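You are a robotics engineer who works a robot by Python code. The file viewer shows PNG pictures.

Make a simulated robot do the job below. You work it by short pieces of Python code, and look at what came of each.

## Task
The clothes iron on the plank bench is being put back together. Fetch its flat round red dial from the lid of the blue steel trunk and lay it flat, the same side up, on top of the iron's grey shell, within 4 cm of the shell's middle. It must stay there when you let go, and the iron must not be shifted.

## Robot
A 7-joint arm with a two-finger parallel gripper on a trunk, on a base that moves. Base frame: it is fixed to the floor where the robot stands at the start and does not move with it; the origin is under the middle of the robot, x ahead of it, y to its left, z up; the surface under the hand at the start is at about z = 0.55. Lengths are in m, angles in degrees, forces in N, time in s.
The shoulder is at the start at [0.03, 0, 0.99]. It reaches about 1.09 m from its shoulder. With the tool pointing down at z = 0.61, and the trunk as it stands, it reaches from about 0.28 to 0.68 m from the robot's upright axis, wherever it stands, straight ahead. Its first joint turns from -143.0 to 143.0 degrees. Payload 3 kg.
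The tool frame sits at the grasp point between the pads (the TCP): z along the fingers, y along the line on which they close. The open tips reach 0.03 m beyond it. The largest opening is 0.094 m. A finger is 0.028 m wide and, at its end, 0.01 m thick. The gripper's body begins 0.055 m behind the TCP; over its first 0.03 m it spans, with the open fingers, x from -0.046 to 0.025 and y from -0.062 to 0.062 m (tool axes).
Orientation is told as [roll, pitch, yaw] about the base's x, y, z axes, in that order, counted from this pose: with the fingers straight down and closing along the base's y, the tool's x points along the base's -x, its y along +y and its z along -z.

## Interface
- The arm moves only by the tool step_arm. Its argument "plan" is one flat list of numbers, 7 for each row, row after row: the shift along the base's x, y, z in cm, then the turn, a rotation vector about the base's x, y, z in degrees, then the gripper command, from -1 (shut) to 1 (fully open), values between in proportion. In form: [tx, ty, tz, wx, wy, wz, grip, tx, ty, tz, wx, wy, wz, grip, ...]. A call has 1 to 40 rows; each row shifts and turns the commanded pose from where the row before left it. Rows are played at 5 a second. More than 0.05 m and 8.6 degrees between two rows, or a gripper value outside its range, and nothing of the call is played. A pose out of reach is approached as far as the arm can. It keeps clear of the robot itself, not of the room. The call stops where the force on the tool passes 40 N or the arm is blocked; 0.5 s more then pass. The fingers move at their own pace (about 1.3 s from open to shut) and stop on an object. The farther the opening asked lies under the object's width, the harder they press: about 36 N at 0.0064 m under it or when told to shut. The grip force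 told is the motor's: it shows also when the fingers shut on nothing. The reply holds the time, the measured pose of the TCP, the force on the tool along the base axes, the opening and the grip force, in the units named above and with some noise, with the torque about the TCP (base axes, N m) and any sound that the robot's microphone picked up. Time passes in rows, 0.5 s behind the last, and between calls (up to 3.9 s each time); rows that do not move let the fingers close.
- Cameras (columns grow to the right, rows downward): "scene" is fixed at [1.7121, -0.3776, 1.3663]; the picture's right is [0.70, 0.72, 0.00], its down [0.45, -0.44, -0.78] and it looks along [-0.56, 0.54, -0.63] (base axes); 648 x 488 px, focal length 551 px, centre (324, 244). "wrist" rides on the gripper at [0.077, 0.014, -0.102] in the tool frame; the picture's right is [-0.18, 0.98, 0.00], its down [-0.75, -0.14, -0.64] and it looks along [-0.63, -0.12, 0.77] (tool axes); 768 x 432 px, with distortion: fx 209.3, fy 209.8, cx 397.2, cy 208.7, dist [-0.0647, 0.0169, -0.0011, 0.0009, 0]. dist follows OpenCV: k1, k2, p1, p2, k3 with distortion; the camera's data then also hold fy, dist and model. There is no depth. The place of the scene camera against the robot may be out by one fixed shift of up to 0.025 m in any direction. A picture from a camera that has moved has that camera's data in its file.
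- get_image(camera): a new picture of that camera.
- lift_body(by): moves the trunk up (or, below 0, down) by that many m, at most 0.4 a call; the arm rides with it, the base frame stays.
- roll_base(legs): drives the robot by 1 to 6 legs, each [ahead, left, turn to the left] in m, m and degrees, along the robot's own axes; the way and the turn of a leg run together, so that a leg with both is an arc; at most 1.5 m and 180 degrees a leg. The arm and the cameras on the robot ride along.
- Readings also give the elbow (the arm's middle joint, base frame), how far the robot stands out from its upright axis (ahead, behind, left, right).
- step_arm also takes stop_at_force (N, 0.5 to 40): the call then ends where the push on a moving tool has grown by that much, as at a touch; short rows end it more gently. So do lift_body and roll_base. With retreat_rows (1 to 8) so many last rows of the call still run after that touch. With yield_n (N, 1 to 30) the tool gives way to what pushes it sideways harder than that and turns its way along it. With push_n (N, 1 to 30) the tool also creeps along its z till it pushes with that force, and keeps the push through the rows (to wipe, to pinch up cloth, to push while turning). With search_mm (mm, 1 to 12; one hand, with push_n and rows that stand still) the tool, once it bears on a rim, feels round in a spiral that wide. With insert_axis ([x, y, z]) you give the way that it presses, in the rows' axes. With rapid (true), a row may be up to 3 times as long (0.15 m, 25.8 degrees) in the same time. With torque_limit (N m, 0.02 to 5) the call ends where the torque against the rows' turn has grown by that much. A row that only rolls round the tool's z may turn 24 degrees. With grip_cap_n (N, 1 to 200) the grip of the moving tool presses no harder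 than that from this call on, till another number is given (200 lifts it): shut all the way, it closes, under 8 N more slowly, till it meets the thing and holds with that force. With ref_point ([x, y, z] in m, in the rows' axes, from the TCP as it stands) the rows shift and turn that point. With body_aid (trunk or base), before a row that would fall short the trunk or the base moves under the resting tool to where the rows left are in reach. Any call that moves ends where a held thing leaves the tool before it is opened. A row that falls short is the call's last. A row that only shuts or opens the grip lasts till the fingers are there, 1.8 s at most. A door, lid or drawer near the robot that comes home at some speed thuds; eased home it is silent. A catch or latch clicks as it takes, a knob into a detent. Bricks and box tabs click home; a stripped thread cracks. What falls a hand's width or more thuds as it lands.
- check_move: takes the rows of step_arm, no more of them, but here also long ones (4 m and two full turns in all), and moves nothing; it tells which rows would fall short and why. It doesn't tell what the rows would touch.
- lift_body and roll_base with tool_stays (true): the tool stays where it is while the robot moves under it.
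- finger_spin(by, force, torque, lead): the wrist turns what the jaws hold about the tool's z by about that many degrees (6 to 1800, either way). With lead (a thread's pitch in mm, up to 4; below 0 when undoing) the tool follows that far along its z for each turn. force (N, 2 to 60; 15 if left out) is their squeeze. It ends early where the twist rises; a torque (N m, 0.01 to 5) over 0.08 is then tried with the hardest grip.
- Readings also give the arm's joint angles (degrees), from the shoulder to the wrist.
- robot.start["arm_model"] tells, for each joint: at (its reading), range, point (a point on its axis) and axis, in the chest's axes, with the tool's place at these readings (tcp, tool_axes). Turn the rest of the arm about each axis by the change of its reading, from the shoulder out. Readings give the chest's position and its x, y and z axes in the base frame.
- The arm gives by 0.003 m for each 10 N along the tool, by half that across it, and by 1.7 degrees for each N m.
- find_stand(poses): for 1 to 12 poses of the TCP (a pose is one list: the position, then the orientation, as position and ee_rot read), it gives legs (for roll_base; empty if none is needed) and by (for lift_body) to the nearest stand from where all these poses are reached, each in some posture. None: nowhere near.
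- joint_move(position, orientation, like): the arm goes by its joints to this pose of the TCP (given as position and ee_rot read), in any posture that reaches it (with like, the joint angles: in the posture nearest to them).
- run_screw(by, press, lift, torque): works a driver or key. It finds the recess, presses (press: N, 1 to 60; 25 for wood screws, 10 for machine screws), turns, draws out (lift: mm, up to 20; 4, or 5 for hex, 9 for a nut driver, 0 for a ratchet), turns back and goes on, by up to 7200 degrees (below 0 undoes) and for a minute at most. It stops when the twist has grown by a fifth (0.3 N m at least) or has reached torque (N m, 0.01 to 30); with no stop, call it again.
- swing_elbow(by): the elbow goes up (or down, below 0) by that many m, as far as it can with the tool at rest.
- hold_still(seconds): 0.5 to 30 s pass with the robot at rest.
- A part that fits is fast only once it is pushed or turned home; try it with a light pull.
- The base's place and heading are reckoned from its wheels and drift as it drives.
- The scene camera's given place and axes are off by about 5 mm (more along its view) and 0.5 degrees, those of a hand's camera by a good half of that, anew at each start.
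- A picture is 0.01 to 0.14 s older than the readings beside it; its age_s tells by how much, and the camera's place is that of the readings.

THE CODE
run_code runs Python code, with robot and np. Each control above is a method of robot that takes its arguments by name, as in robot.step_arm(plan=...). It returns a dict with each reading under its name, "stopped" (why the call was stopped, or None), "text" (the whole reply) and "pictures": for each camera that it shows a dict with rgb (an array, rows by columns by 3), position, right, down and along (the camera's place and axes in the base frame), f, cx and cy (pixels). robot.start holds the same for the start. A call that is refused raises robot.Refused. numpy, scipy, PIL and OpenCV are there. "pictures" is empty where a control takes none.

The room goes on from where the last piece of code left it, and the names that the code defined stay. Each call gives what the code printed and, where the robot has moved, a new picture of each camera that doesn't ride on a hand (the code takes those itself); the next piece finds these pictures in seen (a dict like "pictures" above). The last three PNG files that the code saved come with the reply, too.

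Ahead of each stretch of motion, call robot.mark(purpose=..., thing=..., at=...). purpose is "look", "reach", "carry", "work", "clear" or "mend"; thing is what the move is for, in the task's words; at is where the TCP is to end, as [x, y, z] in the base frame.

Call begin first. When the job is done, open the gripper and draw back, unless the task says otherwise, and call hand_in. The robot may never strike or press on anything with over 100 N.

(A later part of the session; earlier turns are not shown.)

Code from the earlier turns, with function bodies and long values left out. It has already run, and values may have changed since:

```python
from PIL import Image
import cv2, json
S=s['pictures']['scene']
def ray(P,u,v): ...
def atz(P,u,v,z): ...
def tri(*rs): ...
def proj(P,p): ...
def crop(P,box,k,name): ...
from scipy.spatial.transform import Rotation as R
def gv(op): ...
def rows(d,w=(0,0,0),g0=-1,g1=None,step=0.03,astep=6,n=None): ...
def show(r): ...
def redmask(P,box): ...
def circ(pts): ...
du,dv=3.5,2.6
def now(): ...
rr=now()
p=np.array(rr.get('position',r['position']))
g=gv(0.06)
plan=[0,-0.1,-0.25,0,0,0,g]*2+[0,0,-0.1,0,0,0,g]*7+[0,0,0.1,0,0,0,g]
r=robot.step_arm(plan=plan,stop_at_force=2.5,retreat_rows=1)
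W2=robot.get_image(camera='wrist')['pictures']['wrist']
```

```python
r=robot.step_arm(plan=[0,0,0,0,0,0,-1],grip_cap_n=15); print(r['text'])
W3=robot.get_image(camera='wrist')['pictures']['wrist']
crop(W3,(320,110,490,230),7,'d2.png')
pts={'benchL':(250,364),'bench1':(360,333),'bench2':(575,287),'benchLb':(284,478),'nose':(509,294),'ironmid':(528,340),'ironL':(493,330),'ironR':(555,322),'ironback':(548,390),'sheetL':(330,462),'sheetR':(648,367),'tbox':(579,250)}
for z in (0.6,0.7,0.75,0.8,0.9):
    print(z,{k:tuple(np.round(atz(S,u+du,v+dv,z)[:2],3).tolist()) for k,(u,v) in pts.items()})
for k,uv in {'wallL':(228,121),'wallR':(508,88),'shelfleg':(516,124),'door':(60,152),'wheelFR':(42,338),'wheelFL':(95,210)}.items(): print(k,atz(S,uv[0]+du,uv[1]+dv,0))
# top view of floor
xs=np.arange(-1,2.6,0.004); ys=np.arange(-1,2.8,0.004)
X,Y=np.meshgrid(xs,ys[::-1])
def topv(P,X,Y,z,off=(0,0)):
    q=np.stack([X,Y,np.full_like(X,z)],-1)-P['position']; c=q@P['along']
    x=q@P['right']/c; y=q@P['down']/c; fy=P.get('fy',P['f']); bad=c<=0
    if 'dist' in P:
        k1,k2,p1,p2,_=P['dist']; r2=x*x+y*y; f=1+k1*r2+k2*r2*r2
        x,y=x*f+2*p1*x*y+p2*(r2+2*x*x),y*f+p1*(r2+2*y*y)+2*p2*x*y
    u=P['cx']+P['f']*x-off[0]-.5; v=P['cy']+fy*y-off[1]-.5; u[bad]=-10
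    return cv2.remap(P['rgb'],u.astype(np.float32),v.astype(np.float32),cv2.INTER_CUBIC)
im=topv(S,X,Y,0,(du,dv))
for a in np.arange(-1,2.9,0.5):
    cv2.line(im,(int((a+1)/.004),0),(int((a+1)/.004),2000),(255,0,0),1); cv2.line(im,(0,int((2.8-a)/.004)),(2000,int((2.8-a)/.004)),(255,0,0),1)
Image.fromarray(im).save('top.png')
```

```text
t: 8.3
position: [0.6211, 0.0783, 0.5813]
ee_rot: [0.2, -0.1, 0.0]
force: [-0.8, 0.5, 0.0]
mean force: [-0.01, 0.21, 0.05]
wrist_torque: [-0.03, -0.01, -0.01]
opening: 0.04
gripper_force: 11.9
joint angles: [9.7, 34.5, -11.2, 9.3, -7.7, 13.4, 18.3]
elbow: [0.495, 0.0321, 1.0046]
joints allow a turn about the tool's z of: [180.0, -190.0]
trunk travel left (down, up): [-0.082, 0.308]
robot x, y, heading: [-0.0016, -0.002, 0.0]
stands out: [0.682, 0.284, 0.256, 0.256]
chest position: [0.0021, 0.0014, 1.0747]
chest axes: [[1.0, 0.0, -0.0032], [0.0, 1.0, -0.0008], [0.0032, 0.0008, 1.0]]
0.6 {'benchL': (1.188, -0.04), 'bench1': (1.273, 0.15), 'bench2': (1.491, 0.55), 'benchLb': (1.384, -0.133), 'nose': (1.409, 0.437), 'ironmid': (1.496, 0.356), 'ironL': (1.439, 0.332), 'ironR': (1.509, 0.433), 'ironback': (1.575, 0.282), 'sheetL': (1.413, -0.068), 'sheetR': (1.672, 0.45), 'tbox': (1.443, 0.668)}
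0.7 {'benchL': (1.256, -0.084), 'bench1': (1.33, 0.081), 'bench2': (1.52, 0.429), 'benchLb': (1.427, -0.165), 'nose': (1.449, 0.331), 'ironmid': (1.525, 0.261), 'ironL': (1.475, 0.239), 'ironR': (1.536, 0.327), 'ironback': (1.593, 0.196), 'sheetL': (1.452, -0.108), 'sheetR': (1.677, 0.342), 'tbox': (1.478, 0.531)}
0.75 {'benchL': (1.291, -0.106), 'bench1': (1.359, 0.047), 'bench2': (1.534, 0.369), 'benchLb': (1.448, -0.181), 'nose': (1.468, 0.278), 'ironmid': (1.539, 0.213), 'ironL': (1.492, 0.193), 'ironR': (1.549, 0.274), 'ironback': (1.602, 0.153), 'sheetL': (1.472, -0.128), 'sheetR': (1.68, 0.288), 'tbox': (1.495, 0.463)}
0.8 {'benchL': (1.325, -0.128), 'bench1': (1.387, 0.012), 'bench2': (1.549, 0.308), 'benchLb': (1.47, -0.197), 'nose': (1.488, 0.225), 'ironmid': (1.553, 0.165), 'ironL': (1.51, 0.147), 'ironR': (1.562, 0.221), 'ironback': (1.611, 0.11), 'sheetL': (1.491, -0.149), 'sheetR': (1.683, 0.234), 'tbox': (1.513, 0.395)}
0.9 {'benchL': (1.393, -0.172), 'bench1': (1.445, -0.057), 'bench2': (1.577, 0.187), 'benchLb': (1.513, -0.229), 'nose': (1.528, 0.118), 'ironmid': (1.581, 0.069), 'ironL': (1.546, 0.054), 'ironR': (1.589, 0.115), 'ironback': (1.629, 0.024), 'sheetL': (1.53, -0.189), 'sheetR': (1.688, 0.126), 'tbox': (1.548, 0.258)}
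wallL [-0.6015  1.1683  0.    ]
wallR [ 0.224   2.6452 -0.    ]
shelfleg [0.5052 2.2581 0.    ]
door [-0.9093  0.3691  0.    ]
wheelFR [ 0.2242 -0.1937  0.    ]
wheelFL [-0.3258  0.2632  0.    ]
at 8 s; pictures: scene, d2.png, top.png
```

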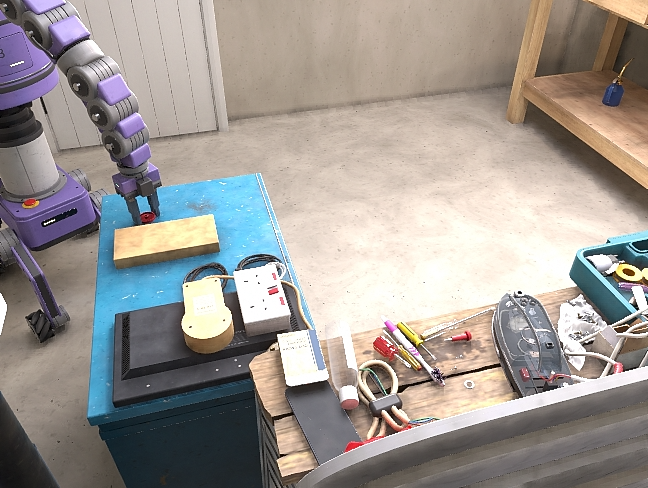

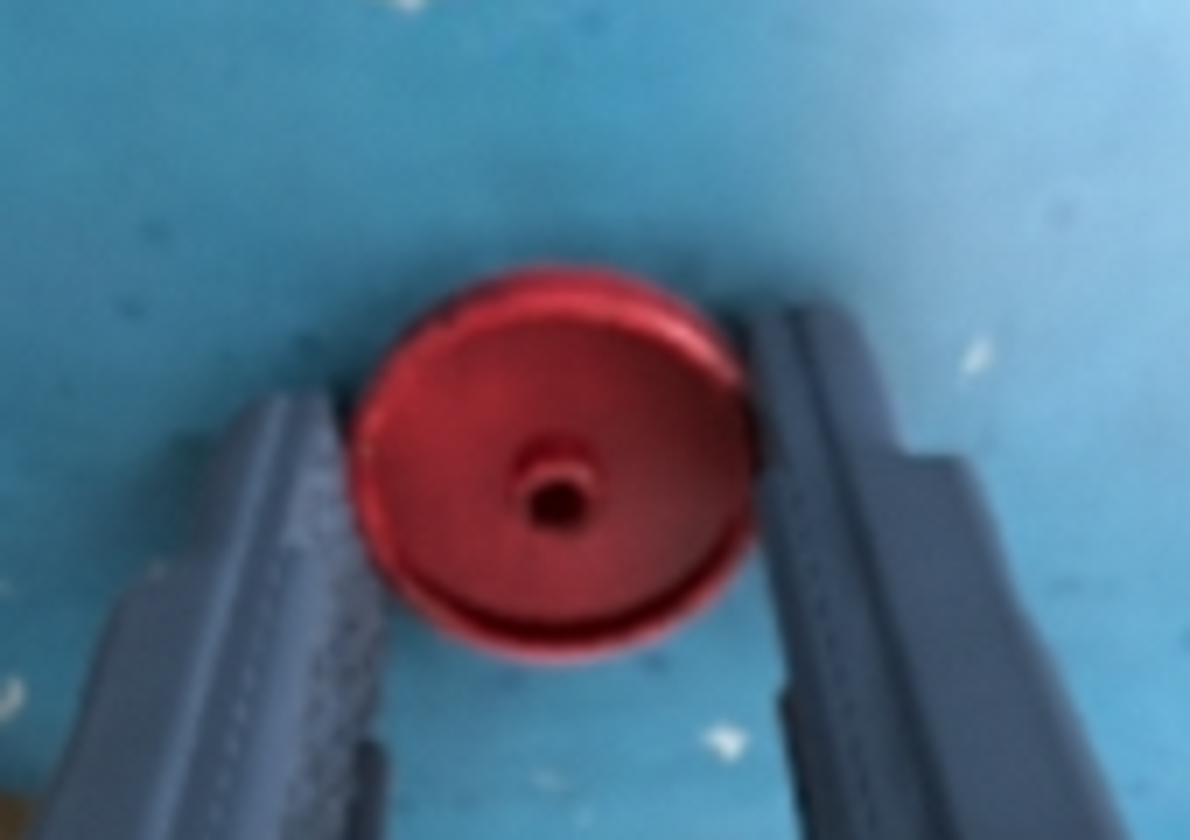

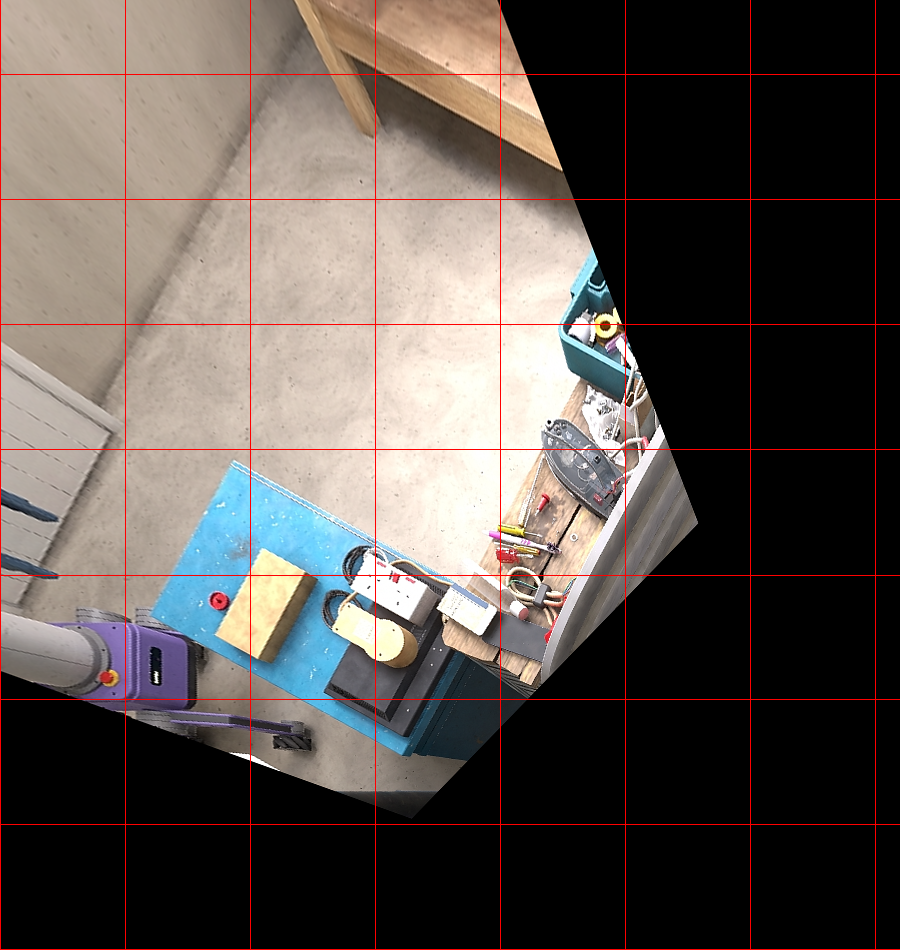

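```python
def curve(pts,n,g0=-1,g1=None,w=(0,0,0)):
    pts=np.array(pts,float); 
    if g1 is None:g1=g0
    t=np.linspace(0,1,n+1); sm=3*t**2-2*t**3
    def bez(s):
        q=pts.copy()
        while len(q)>1:q=q[:-1]*(1-s)+q[1:]*s
        return q[0]
    out=[]
    for i in range(n): out+=list((bez(sm[i+1])-bez(sm[i]))*100)+list(np.array(w)*(sm[i+1]-sm[i]))+[g0+(g1-g0)*t[i+1]]
    return [float(x) for x in out]
p=np.array(r['position'])
plan=curve([p,p+[0,0,0.15],[0.54,-0.08,0.77]],12)
c=robot.check_move(plan=plan); print(c['text'])
if 'every row is in reach' in c['text']:
    robot.mark(purpose='carry',thing='red dial',at=[0.54,-0.08,1.02])
    r=robot.step_arm(plan=plan); show(r)
    if r['stopped'] is None and r['opening']>0.035:
        r=robot.lift_body(by=0.25); show(r)
W4=robot.get_image(camera='wrist')['pictures']['wrist']
Image.fromarray(W4['rgb']).resize((1536,864),Image.LANCZOS).save('w.png')
```

```text
every row is in reach
{'stopped': None, 't': 11.1, 'position': [0.5397, -0.0816, 0.7705], 'ee_rot': [0.2, -0.2, 0.0], 'force': [1.0, -0.6, 0.2], 'wrist_torque': [0.0, 0.02, 0.02], 'opening': 0.04, 'gripper_force': 12.3, 'joint angles': [16.5, 20.8, -8.5, 23.2, 19.3, 8.2, -19.0], 'elbow': [0.4551, -0.0529, 1.2191], "joints allow a turn about the tool's z of": [190.0, -170.0], 'trunk travel left (down, up)': [-0.082, 0.308], 'robot x, y, heading': [-0.0016, -0.002, 0.0], 'stands out': [0.599, 0.284, 0.256, 0.256], 'chest position': [0.003, -0.0012, 1.0739]}
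{'stopped': None, 't': 14.7, 'position': [0.5412, -0.0806, 1.0199], 'ee_rot': [0.2, -0.1, 0.0], 'force': [0.7, 0.4, -0.9], 'wrist_torque': [0.03, -0.01, -0.01], 'opening': 0.04, 'gripper_force': 12.0, 'joint angles': [18.4, 20.9, -10.6, 23.0, 23.4, 8.4, -20.6], 'elbow': [0.4559, -0.0521, 1.4678], 'trunk travel left (down, up)': [-0.332, 0.058], 'robot x, y, heading': [-0.0016, -0.002, 0.0], 'stands out': [0.601, 0.284, 0.256, 0.256], 'chest position': [0.0037, -0.0007, 1.3276]}
at 15 s; pictures: scene, w.png
```

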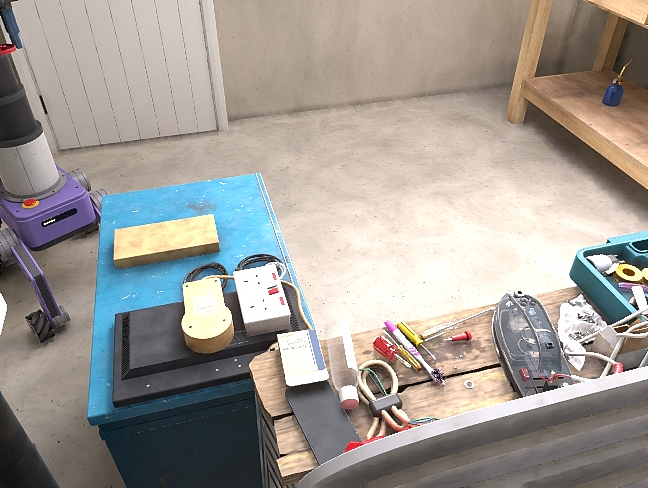

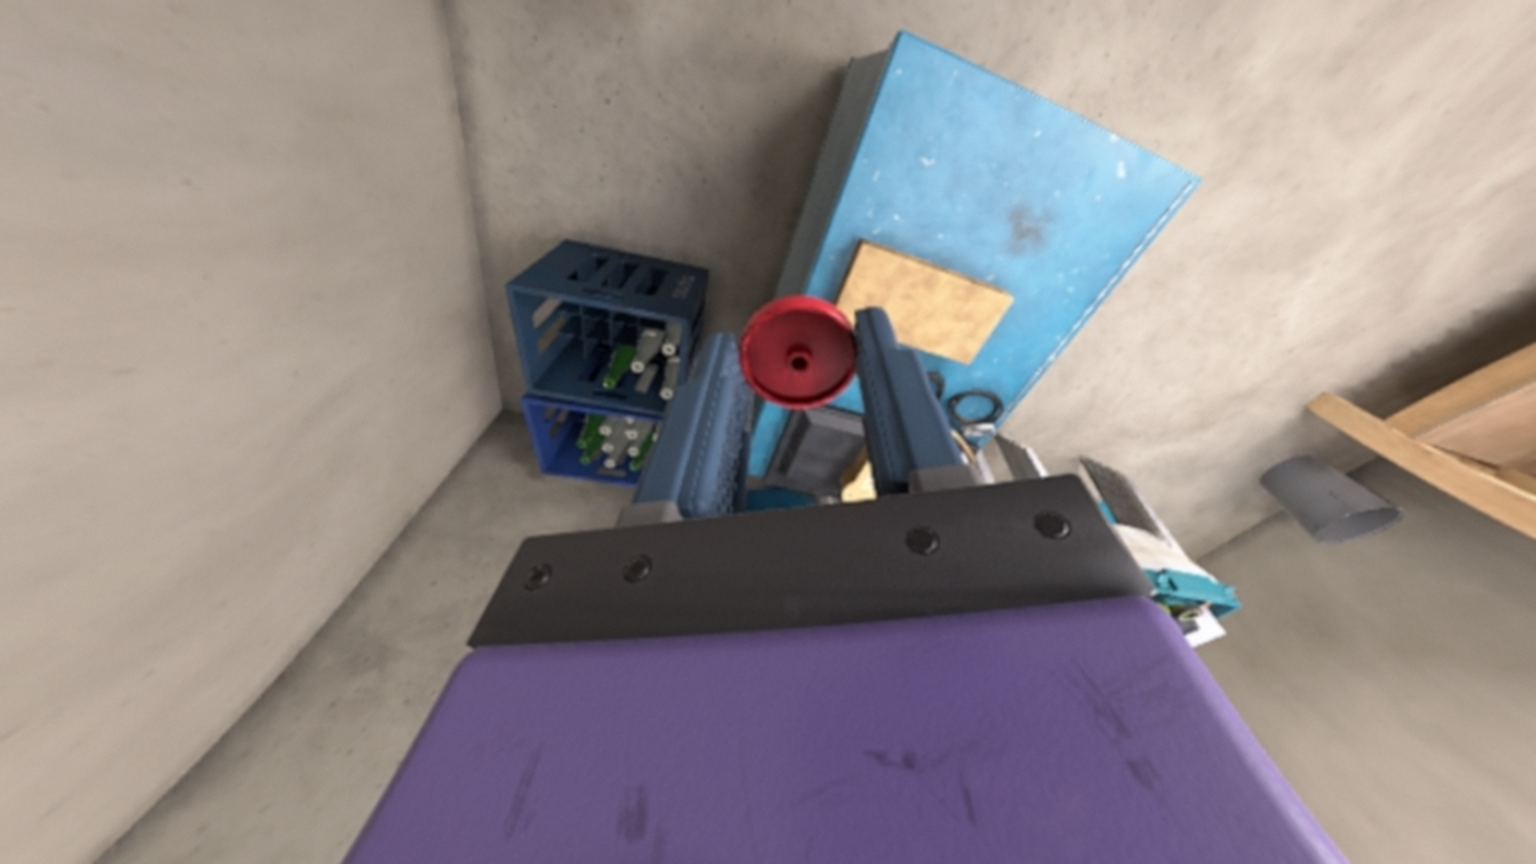

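```python
th=np.radians(-29); A=np.array([np.cos(th),np.sin(th)]); B=np.array([-np.sin(th),np.cos(th)])
ab=lambda p:np.array([p[:2]@A,p[:2]@B])
for k,uv in {'c1':(451,15.5),'c2':(600,89),'c3':(498,216)}.items(): print(k,ab(atz(W4,*uv,0.55)))
for k,uv in {'leg1a':(498,217),'leg1b':(515,224),'leg2a':(541,229),'leg2b':(562,239),'trunkfoot':(426,30)}.items(): print(k,ab(atz(W4,*uv,0)))
def rot(t): return np.array([[np.cos(t),-np.sin(t)],[np.sin(t),np.cos(t)]])
def V(t): return np.eye(2) if abs(t)<1e-6 else np.array([[np.sin(t),-(1-np.cos(t))],[1-np.cos(t),np.sin(t)]])/t
def leg(p0,p1):
    t=np.radians(p1[2]-p0[2]); d=rot(-np.radians(p0[2]))@(np.array(p1[:2])-p0[:2]); v=np.linalg.solve(V(t),d); return [float(v[0]),float(v[1]),float(np.degrees(t))]
P_=lambda a,b,h=-29:np.r_[a*A+b*B,h]
way=[np.array([0,0,0.]),P_(-0.07,0.95),P_(0.09,1.07),P_(0.5,1.07)]
box=np.array([[x,y] for x in np.linspace(-.29,.29,30) for y in np.linspace(-.26,.26,30)])
def clr(way):
  for p0,p1 in zip(way,way[1:]):
    L=leg(p0,p1); o=[]
    for s_ in np.linspace(0,1,9):
        t=np.radians(L[2])*s_; c=p0[:2]+rot(np.radians(p0[2]))@V(t)@np.array(L[:2])*s_
        q=c+box@rot(np.radians(p0[2])+t).T; a_,b_=q@A,q@B
        o.append(np.hypot(np.maximum(0,np.maximum(0.355-a_,a_-1.07)),np.maximum(0,np.maximum(0.25-b_,b_-0.68))).min())
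    print(np.round(L,3),np.round(o,3))
clr(way); print()
way2=[np.array([0,0,0.]),P_(-0.08,0.2),P_(-0.06,0.97),P_(0.09,1.07),P_(0.5,1.07)]
clr(way2)
crop(W4,(470,190,640,340),7,'d2.png')
```

```text
c1 [0.3621 0.2618]
c2 [0.3605 0.6802]
c3 [0.8058 0.6869]
leg1a [1.1706 1.1936]
leg1b [1.1909 1.3649]
leg2a [1.172  1.6049]
leg2b [1.2123 1.8705]
trunkfoot [0.3668 0.275 ]
[  0.172   0.947 -29.   ] [0.142 0.12  0.105 0.095 0.105 0.122 0.132 0.137 0.135]
[0.16 0.12 0.  ] [0.135 0.118 0.103 0.093 0.089 0.092 0.101 0.115 0.13 ]
[ 0.41 -0.    0.  ] [0.13 0.13 0.13 0.13 0.13 0.13 0.13 0.13 0.13]

[ -0.028   0.216 -29.   ] [0.142 0.142 0.143 0.143 0.144 0.144 0.144 0.145 0.145]
[0.02 0.77 0.  ] [0.145 0.142 0.14  0.137 0.135 0.133 0.13  0.127 0.129]
[0.15 0.1  0.  ] [0.129 0.114 0.103 0.096 0.094 0.098 0.106 0.117 0.13 ]
[ 0.41 -0.    0.  ] [0.13 0.13 0.13 0.13 0.13 0.13 0.13 0.13 0.13]
at 15 s; pictures: d2.png
```

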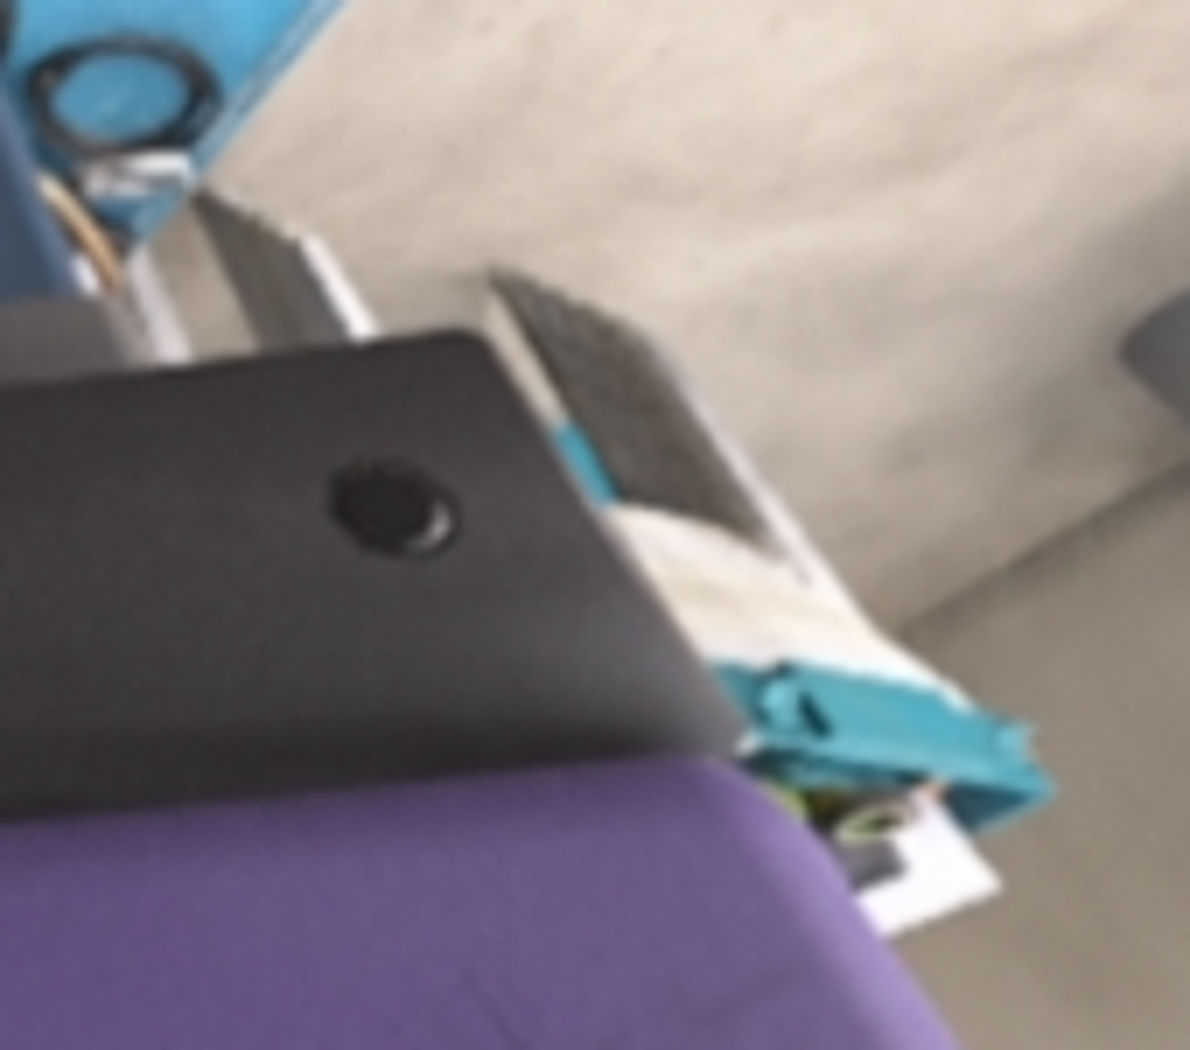

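```python
way=[np.array([0,0,0.]),P_(-0.09,0.97),P_(0.08,1.08),P_(0.62,1.06)]
clr(way)
legs=[leg(a,b) for a,b in zip(way,way[1:])]
e=P_(0.62+0.54,1.06-0.08); print(e,proj(S,[e[0],e[1],0.99]))
robot.mark(purpose='carry',thing='red dial',at=[float(e[0]),float(e[1]),1.02])
r=robot.roll_base(legs=legs); show(r)
W5=robot.get_image(camera='wrist')['pictures']['wrist']
Image.fromarray(W5['rgb']).resize((1536,864),Image.LANCZOS).save('w.png')
```

```text
[  0.157   0.972 -29.   ] [0.142 0.122 0.109 0.101 0.116 0.135 0.148 0.155 0.158]
[0.17 0.11 0.  ] [0.158 0.141 0.126 0.116 0.11  0.11  0.116 0.126 0.14 ]
[ 0.54 -0.02  0.  ] [0.14  0.137 0.135 0.132 0.13  0.127 0.125 0.122 0.12 ]
[  1.4897   0.2947 -29.    ] [572.87   167.3732]
{'stopped': None, 't': 23.7, 'position': [1.4804, 0.2366, 1.0209], 'ee_rot': [0.1, 0.0, -31.3], 'force': [0.7, -0.7, 0.6], 'wrist_torque': [-0.02, -0.03, -0.03], 'opening': 0.04, 'gripper_force': 12.3, 'joint angles': [18.4, 20.9, -10.7, 23.1, 23.3, 8.4, -20.5], 'elbow': [1.4238, 0.3033, 1.4666], 'trunk travel left (down, up)': [-0.335, 0.055], 'robot x, y, heading': [1.0576, 0.5871, -31.0], 'stands out': [0.6, 0.296, 0.255, 0.263], 'chest position': [1.0619, 0.5834, 1.3282]}
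at 24 s; pictures: scene, w.png
```

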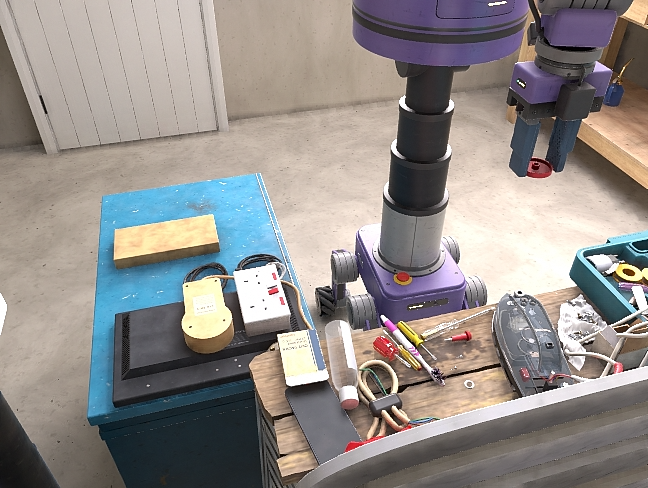

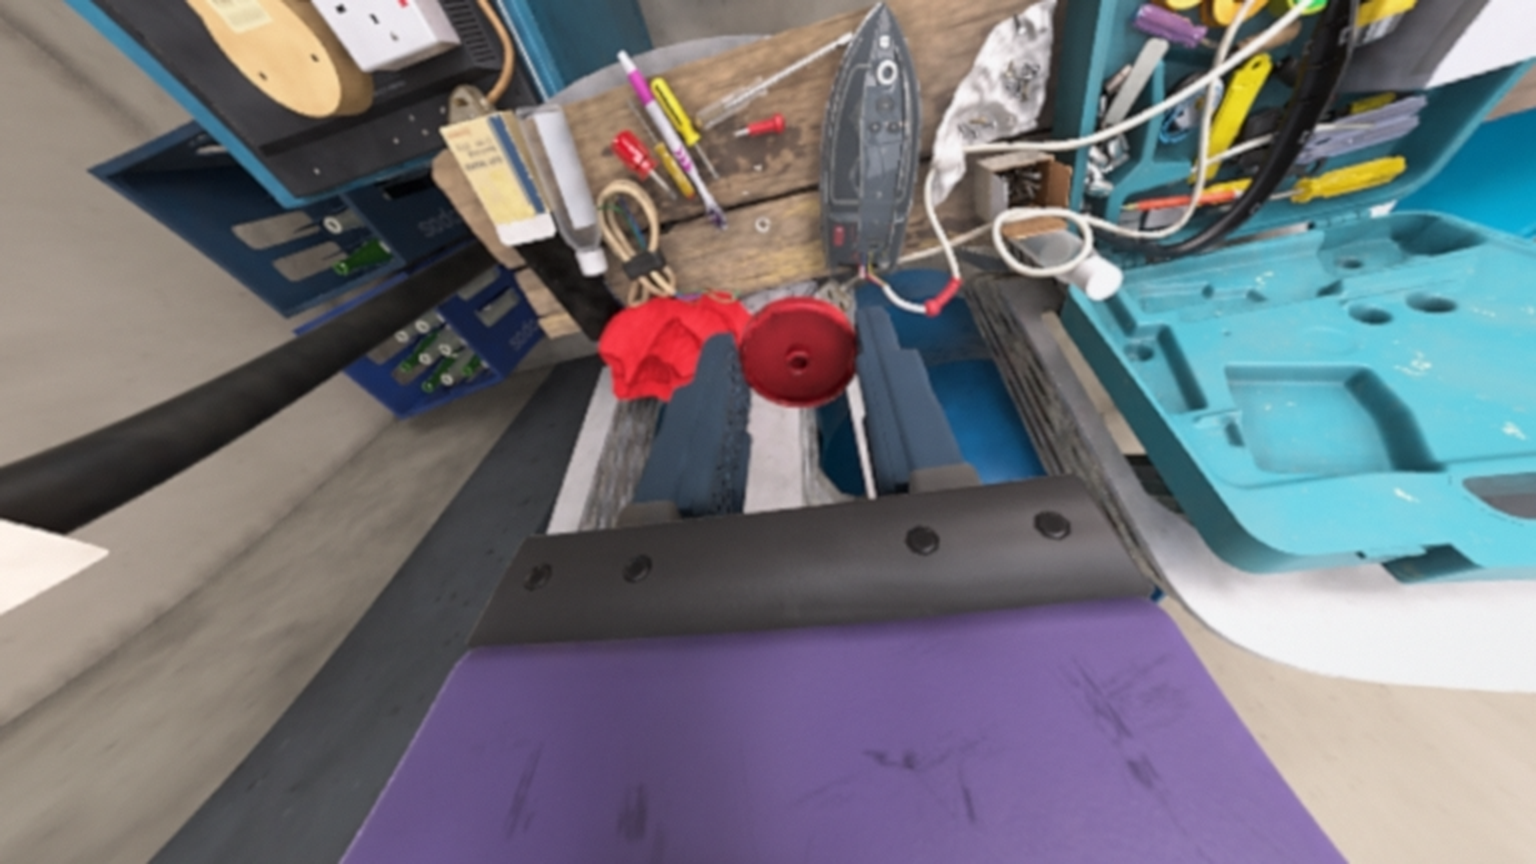

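```python
def avg(cam,n=6):
    Ps=[robot.get_image(camera=cam)['pictures'][cam] for _ in range(n)]
    P=dict(Ps[0]); P['rgb']=np.mean([q['rgb'] for q in Ps],0).astype(np.uint8)
    for k in('position','right','down','along'): P[k]=np.mean([q[k] for q in Ps],0)
    return P
S5=avg('scene');W5=avg('wrist')
p=np.array(r['position']); print(proj(S5,p+[0,0,-0.026]),W5['position'])
crop(W5,(390,0,490,160),7,'d2.png'); crop(S5,(480,280,590,405),9,'d1.png'); crop(S5,(500,130,590,200),10,'d3.png')
for k,(a,b) in {'washer':((469,384.3),(381,112.5)),'redbtn':((524.5,373),(419.5,118)),'nose':((508,294),(441,1)),'redknob':((468,335.5),(389.5,61.5)),'pen':((384,317),(311,26)),'post':((519,293),(443.5,35.5)),'sq':((549.7,344.5),(449,86))}.items():
    print(k,tri(ray(S5,*a),ray(W5,*b)))
```

```text
[545.2826 177.8923] [1.4204 0.2898 1.1224]
washer (array([1.4881, 0.1732, 0.6369]), [0.0071097873320962205, 0.007109787332096207])
redbtn (array([1.5453, 0.2326, 0.6668]), [0.00714316527325006, 0.0071431652732498385])
nose (array([1.4273, 0.3737, 0.6616]), [0.003746492879872338, 0.0037464928798725933])
redknob (array([1.4305, 0.2526, 0.6442]), [0.007160925085930038, 0.007160925085929597])
pen (array([1.2957, 0.1851, 0.6361]), [0.006240540333478215, 0.006240540333478296])
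post (array([1.4596, 0.3439, 0.7065]), [0.006579016443876025, 0.0065790164438764885])
sq (array([1.5399, 0.3148, 0.6642]), [0.0029709710335156713, 0.0029709710335155725])
at 24 s; pictures: d2.png, d1.png, d3.png
```

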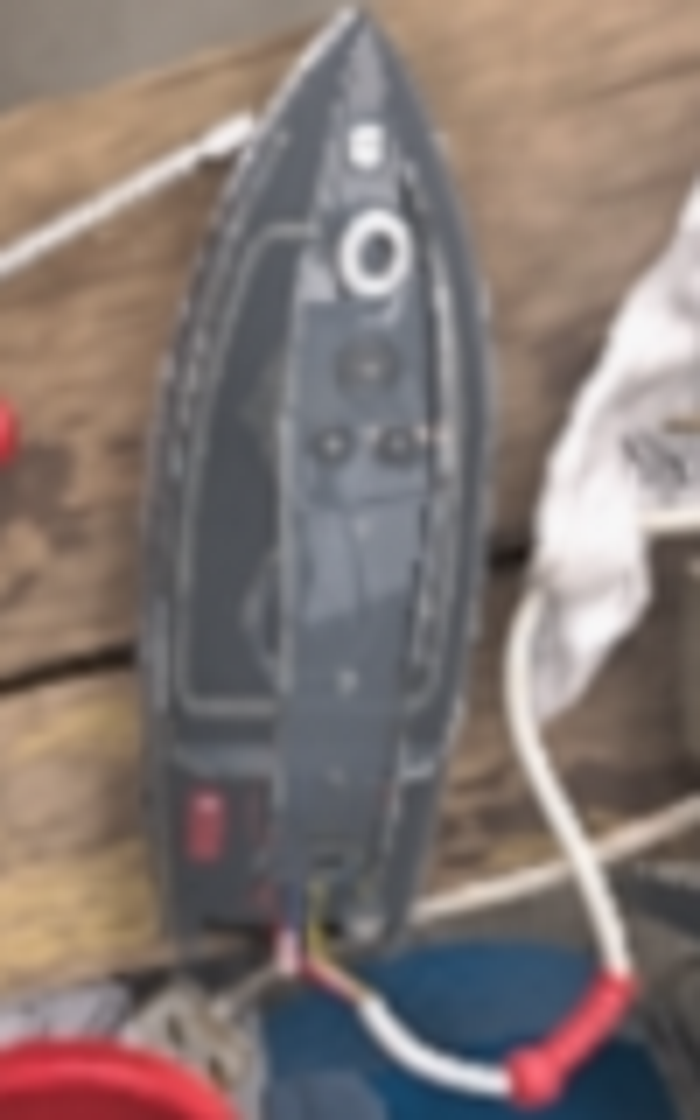

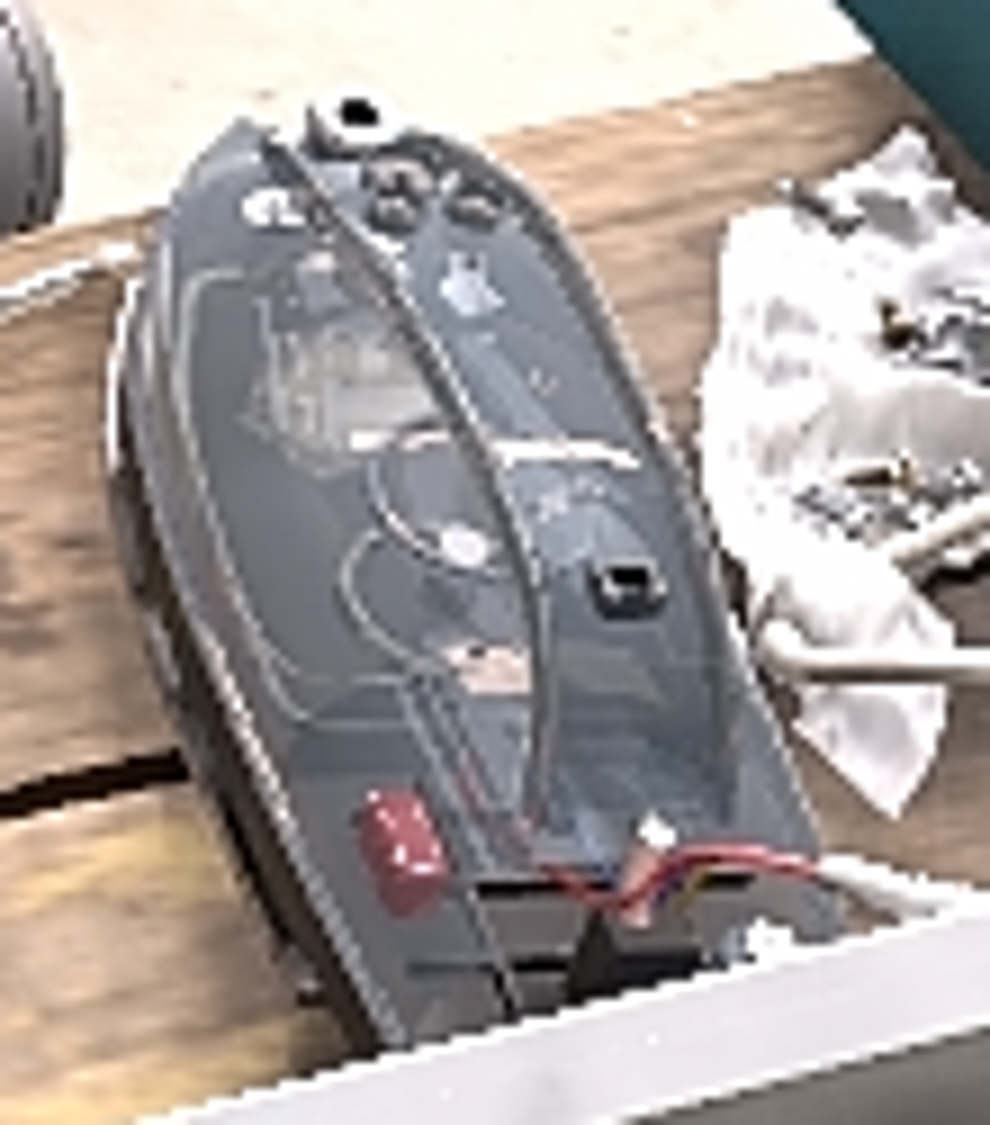

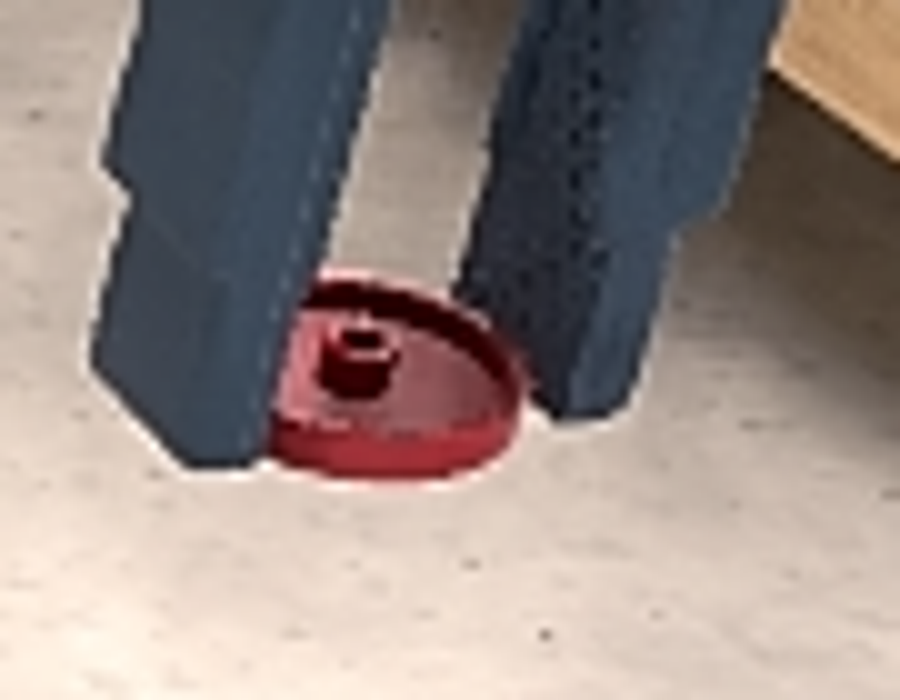

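```python
from scipy.optimize import least_squares
M={'washer':((469.4,384.4),(381,112.5)),'redbtn':((524.5,373),(419.5,118)),'redknob':((468,335.5),(389.5,61.5)),'post':((519.7,292.5),(443.7,36)),'r0':((524,299.8),(442.6,52.6)),'r1':((523.8,303.2),(437.6,63.4)),'r2':((532.8,302.8),(447,63.6)),'redcord':((618,364.5),(478,141)),'plugdot':((249.7,282.5),(170.5,4.5)),'mondot':((148,385.5),(158.5,85.7))}
M.pop('plugdot')
def adj(P,x):
    Q=dict(P); Rm=R.from_rotvec(np.radians(x[3:6])).as_matrix(); c=np.array([1.48,0.25,0.8])
    Q['position']=c+Rm@(P['position']-c)+x[:3]
    for k in('right','down','along'):Q[k]=Rm@P[k]
    return Q
p5=p.copy()
def res(x):
    Q=adj(S5,x); o=list((proj(Q,p5+[0,0,-0.027])-[535.7,167.3]))
    for k,(a,b) in M.items():
        (o1,d1),(o2,d2)=ray(Q,*a),ray(W5,*b); n=np.cross(d1,d2); o.append((o1-o2)@n/np.linalg.norm(n)/0.002)
    return np.r_[o,x[:3]/[.025,.025,.01],x[3:]/[.5,.5,1.5]]
f=least_squares(res,np.zeros(6)); print(f.x,f.fun); SA=adj(S5,f.x)
for k,(a,b) in M.items(): print(k,tri(ray(SA,*a),ray(W5,*b)))
for k,(a,b) in {'nose':((507,293.5),(441,1)),'sq':((549.7,344.5),(439.5,97)),'wire':((550,380),(433,137))}.items(): print(k,tri(ray(SA,*a),ray(W5,*b)))
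print(atz(W5,441,1,0.65),atz(W5,414,135,0.65),atz(W5,447,135,0.65))
for z in (0.66,0.68,0.70,0.72,0.74): print(z,proj(W5,atz(SA,549.7,344.5,z)))
print(robot.check_move(plan=rows(np.array([1.50,0.30,0.72])-p,w=(0,0,-12)))['text'])
```

```text
[ 0.0219 -0.0137 -0.0009  0.1458 -0.1328  0.038 ] [-0.2092  0.2042 -0.4739  0.7092 -0.2079 -0.2056  0.2604 -0.1549  0.1326
  0.3677 -0.0624  0.8777 -0.546  -0.0943  0.2917 -0.2655  0.0254]
washer (array([1.4981, 0.1715, 0.6162]), [0.00047390993225810633, 0.0004739099322579411])
redbtn (array([1.5573, 0.2329, 0.6455]), [0.0007091799226254851, 0.0007091799226254877])
redknob (array([1.4379, 0.2541, 0.6225]), [0.00020790000210096197, 0.00020790000210066565])
post (array([1.4687, 0.3499, 0.6859]), [0.00020555210147671187, 0.00020555210147652143])
r0 (array([1.4854, 0.3348, 0.6899]), [0.00026042794463808247, 0.00026042794463878574])
r1 (array([1.4918, 0.319 , 0.6972]), [0.0001548733434289339, 0.00015487334342910035])
r2 (array([1.5023, 0.3308, 0.6975]), [0.00013256330703340034, 0.0001325633070334906])
redcord (array([1.6604, 0.3033, 0.6987]), [0.000367698096330501, 0.000367698096330456])
mondot (array([ 1.0918, -0.1971,  0.564 ]), [6.236535834017127e-05, 6.236535833987751e-05])
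nose (array([1.4332, 0.3808, 0.6385]), [0.002275450937207876, 0.002275450937208017])
sq (array([1.5538, 0.2942, 0.6636]), [0.007463669999761851, 0.007463669999761997])
wire (array([1.5997, 0.2315, 0.6687]), [0.0038248729936545102, 0.003824872993654435])
[1.4309 0.3776 0.65  ] [1.5781 0.201  0.65  ] [1.6283 0.2578 0.65  ]
0.66 [447.4983  97.23  ]
0.68 [442.4904 108.5684]
0.7 [437.322  120.2708]
0.72 [431.9891 132.3466]
0.74 [426.489  144.8016]
every row is in reach
at 24 s; pictures: scene
```

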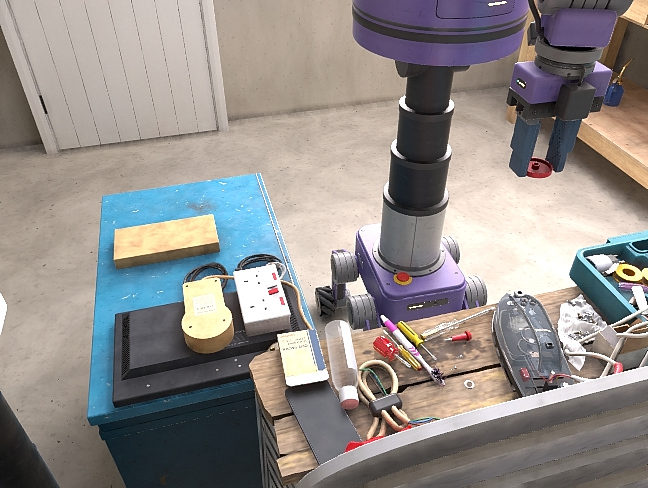

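```python
print(robot.check_move(plan=rows(np.array([1.54,0.29,0.715])-p,w=(0,0,-11)))['text'])
robot.mark(purpose='carry',thing='red dial',at=[1.53,0.293,0.735])
r=robot.step_arm(plan=rows(np.array([1.52,0.262,0.815])-p,w=(0,0,-10.5),step=0.035)); show(r)
S6=avg('scene');W6=avg('wrist'); p6=np.array(r['position'])
Image.fromarray(W6['rgb']).resize((1536,864),Image.LANCZOS).save('w.png')
crop(W6,(350,0,510,200),6,'d2.png')
```

```text
would fall short: row 14, 15, 16 (row 14: joint 2 at its end (1 is at the shoulder); short by 0.01 m and 0.0 degrees; the last pose is in reach with the trunk moved by -0.05 m; with body_aid the robot looks for a place from which the rows are in reach)
{'stopped': None, 't': 26.1, 'position': [1.5198, 0.2631, 0.8146], 'ee_rot': [0.3, -0.1, -41.5], 'force': [-0.3, 0.7, -0.1], 'wrist_torque': [0.0, -0.01, -0.01], 'opening': 0.04, 'gripper_force': 12.2, 'joint angles': [17.9, 32.7, -9.7, 14.9, -6.6, 7.5, 17.8], 'elbow': [1.4433, 0.2969, 1.2633], "joints allow a turn about the tool's z of": [190.0, -200.0], 'trunk travel left (down, up)': [-0.335, 0.055], 'robot x, y, heading': [1.0571, 0.5873, -31.0], 'stands out': [0.613, 0.296, 0.255, 0.263], 'chest position': [1.0624, 0.5832, 1.3282]}
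at 26 s; pictures: scene, w.png, d2.png
```

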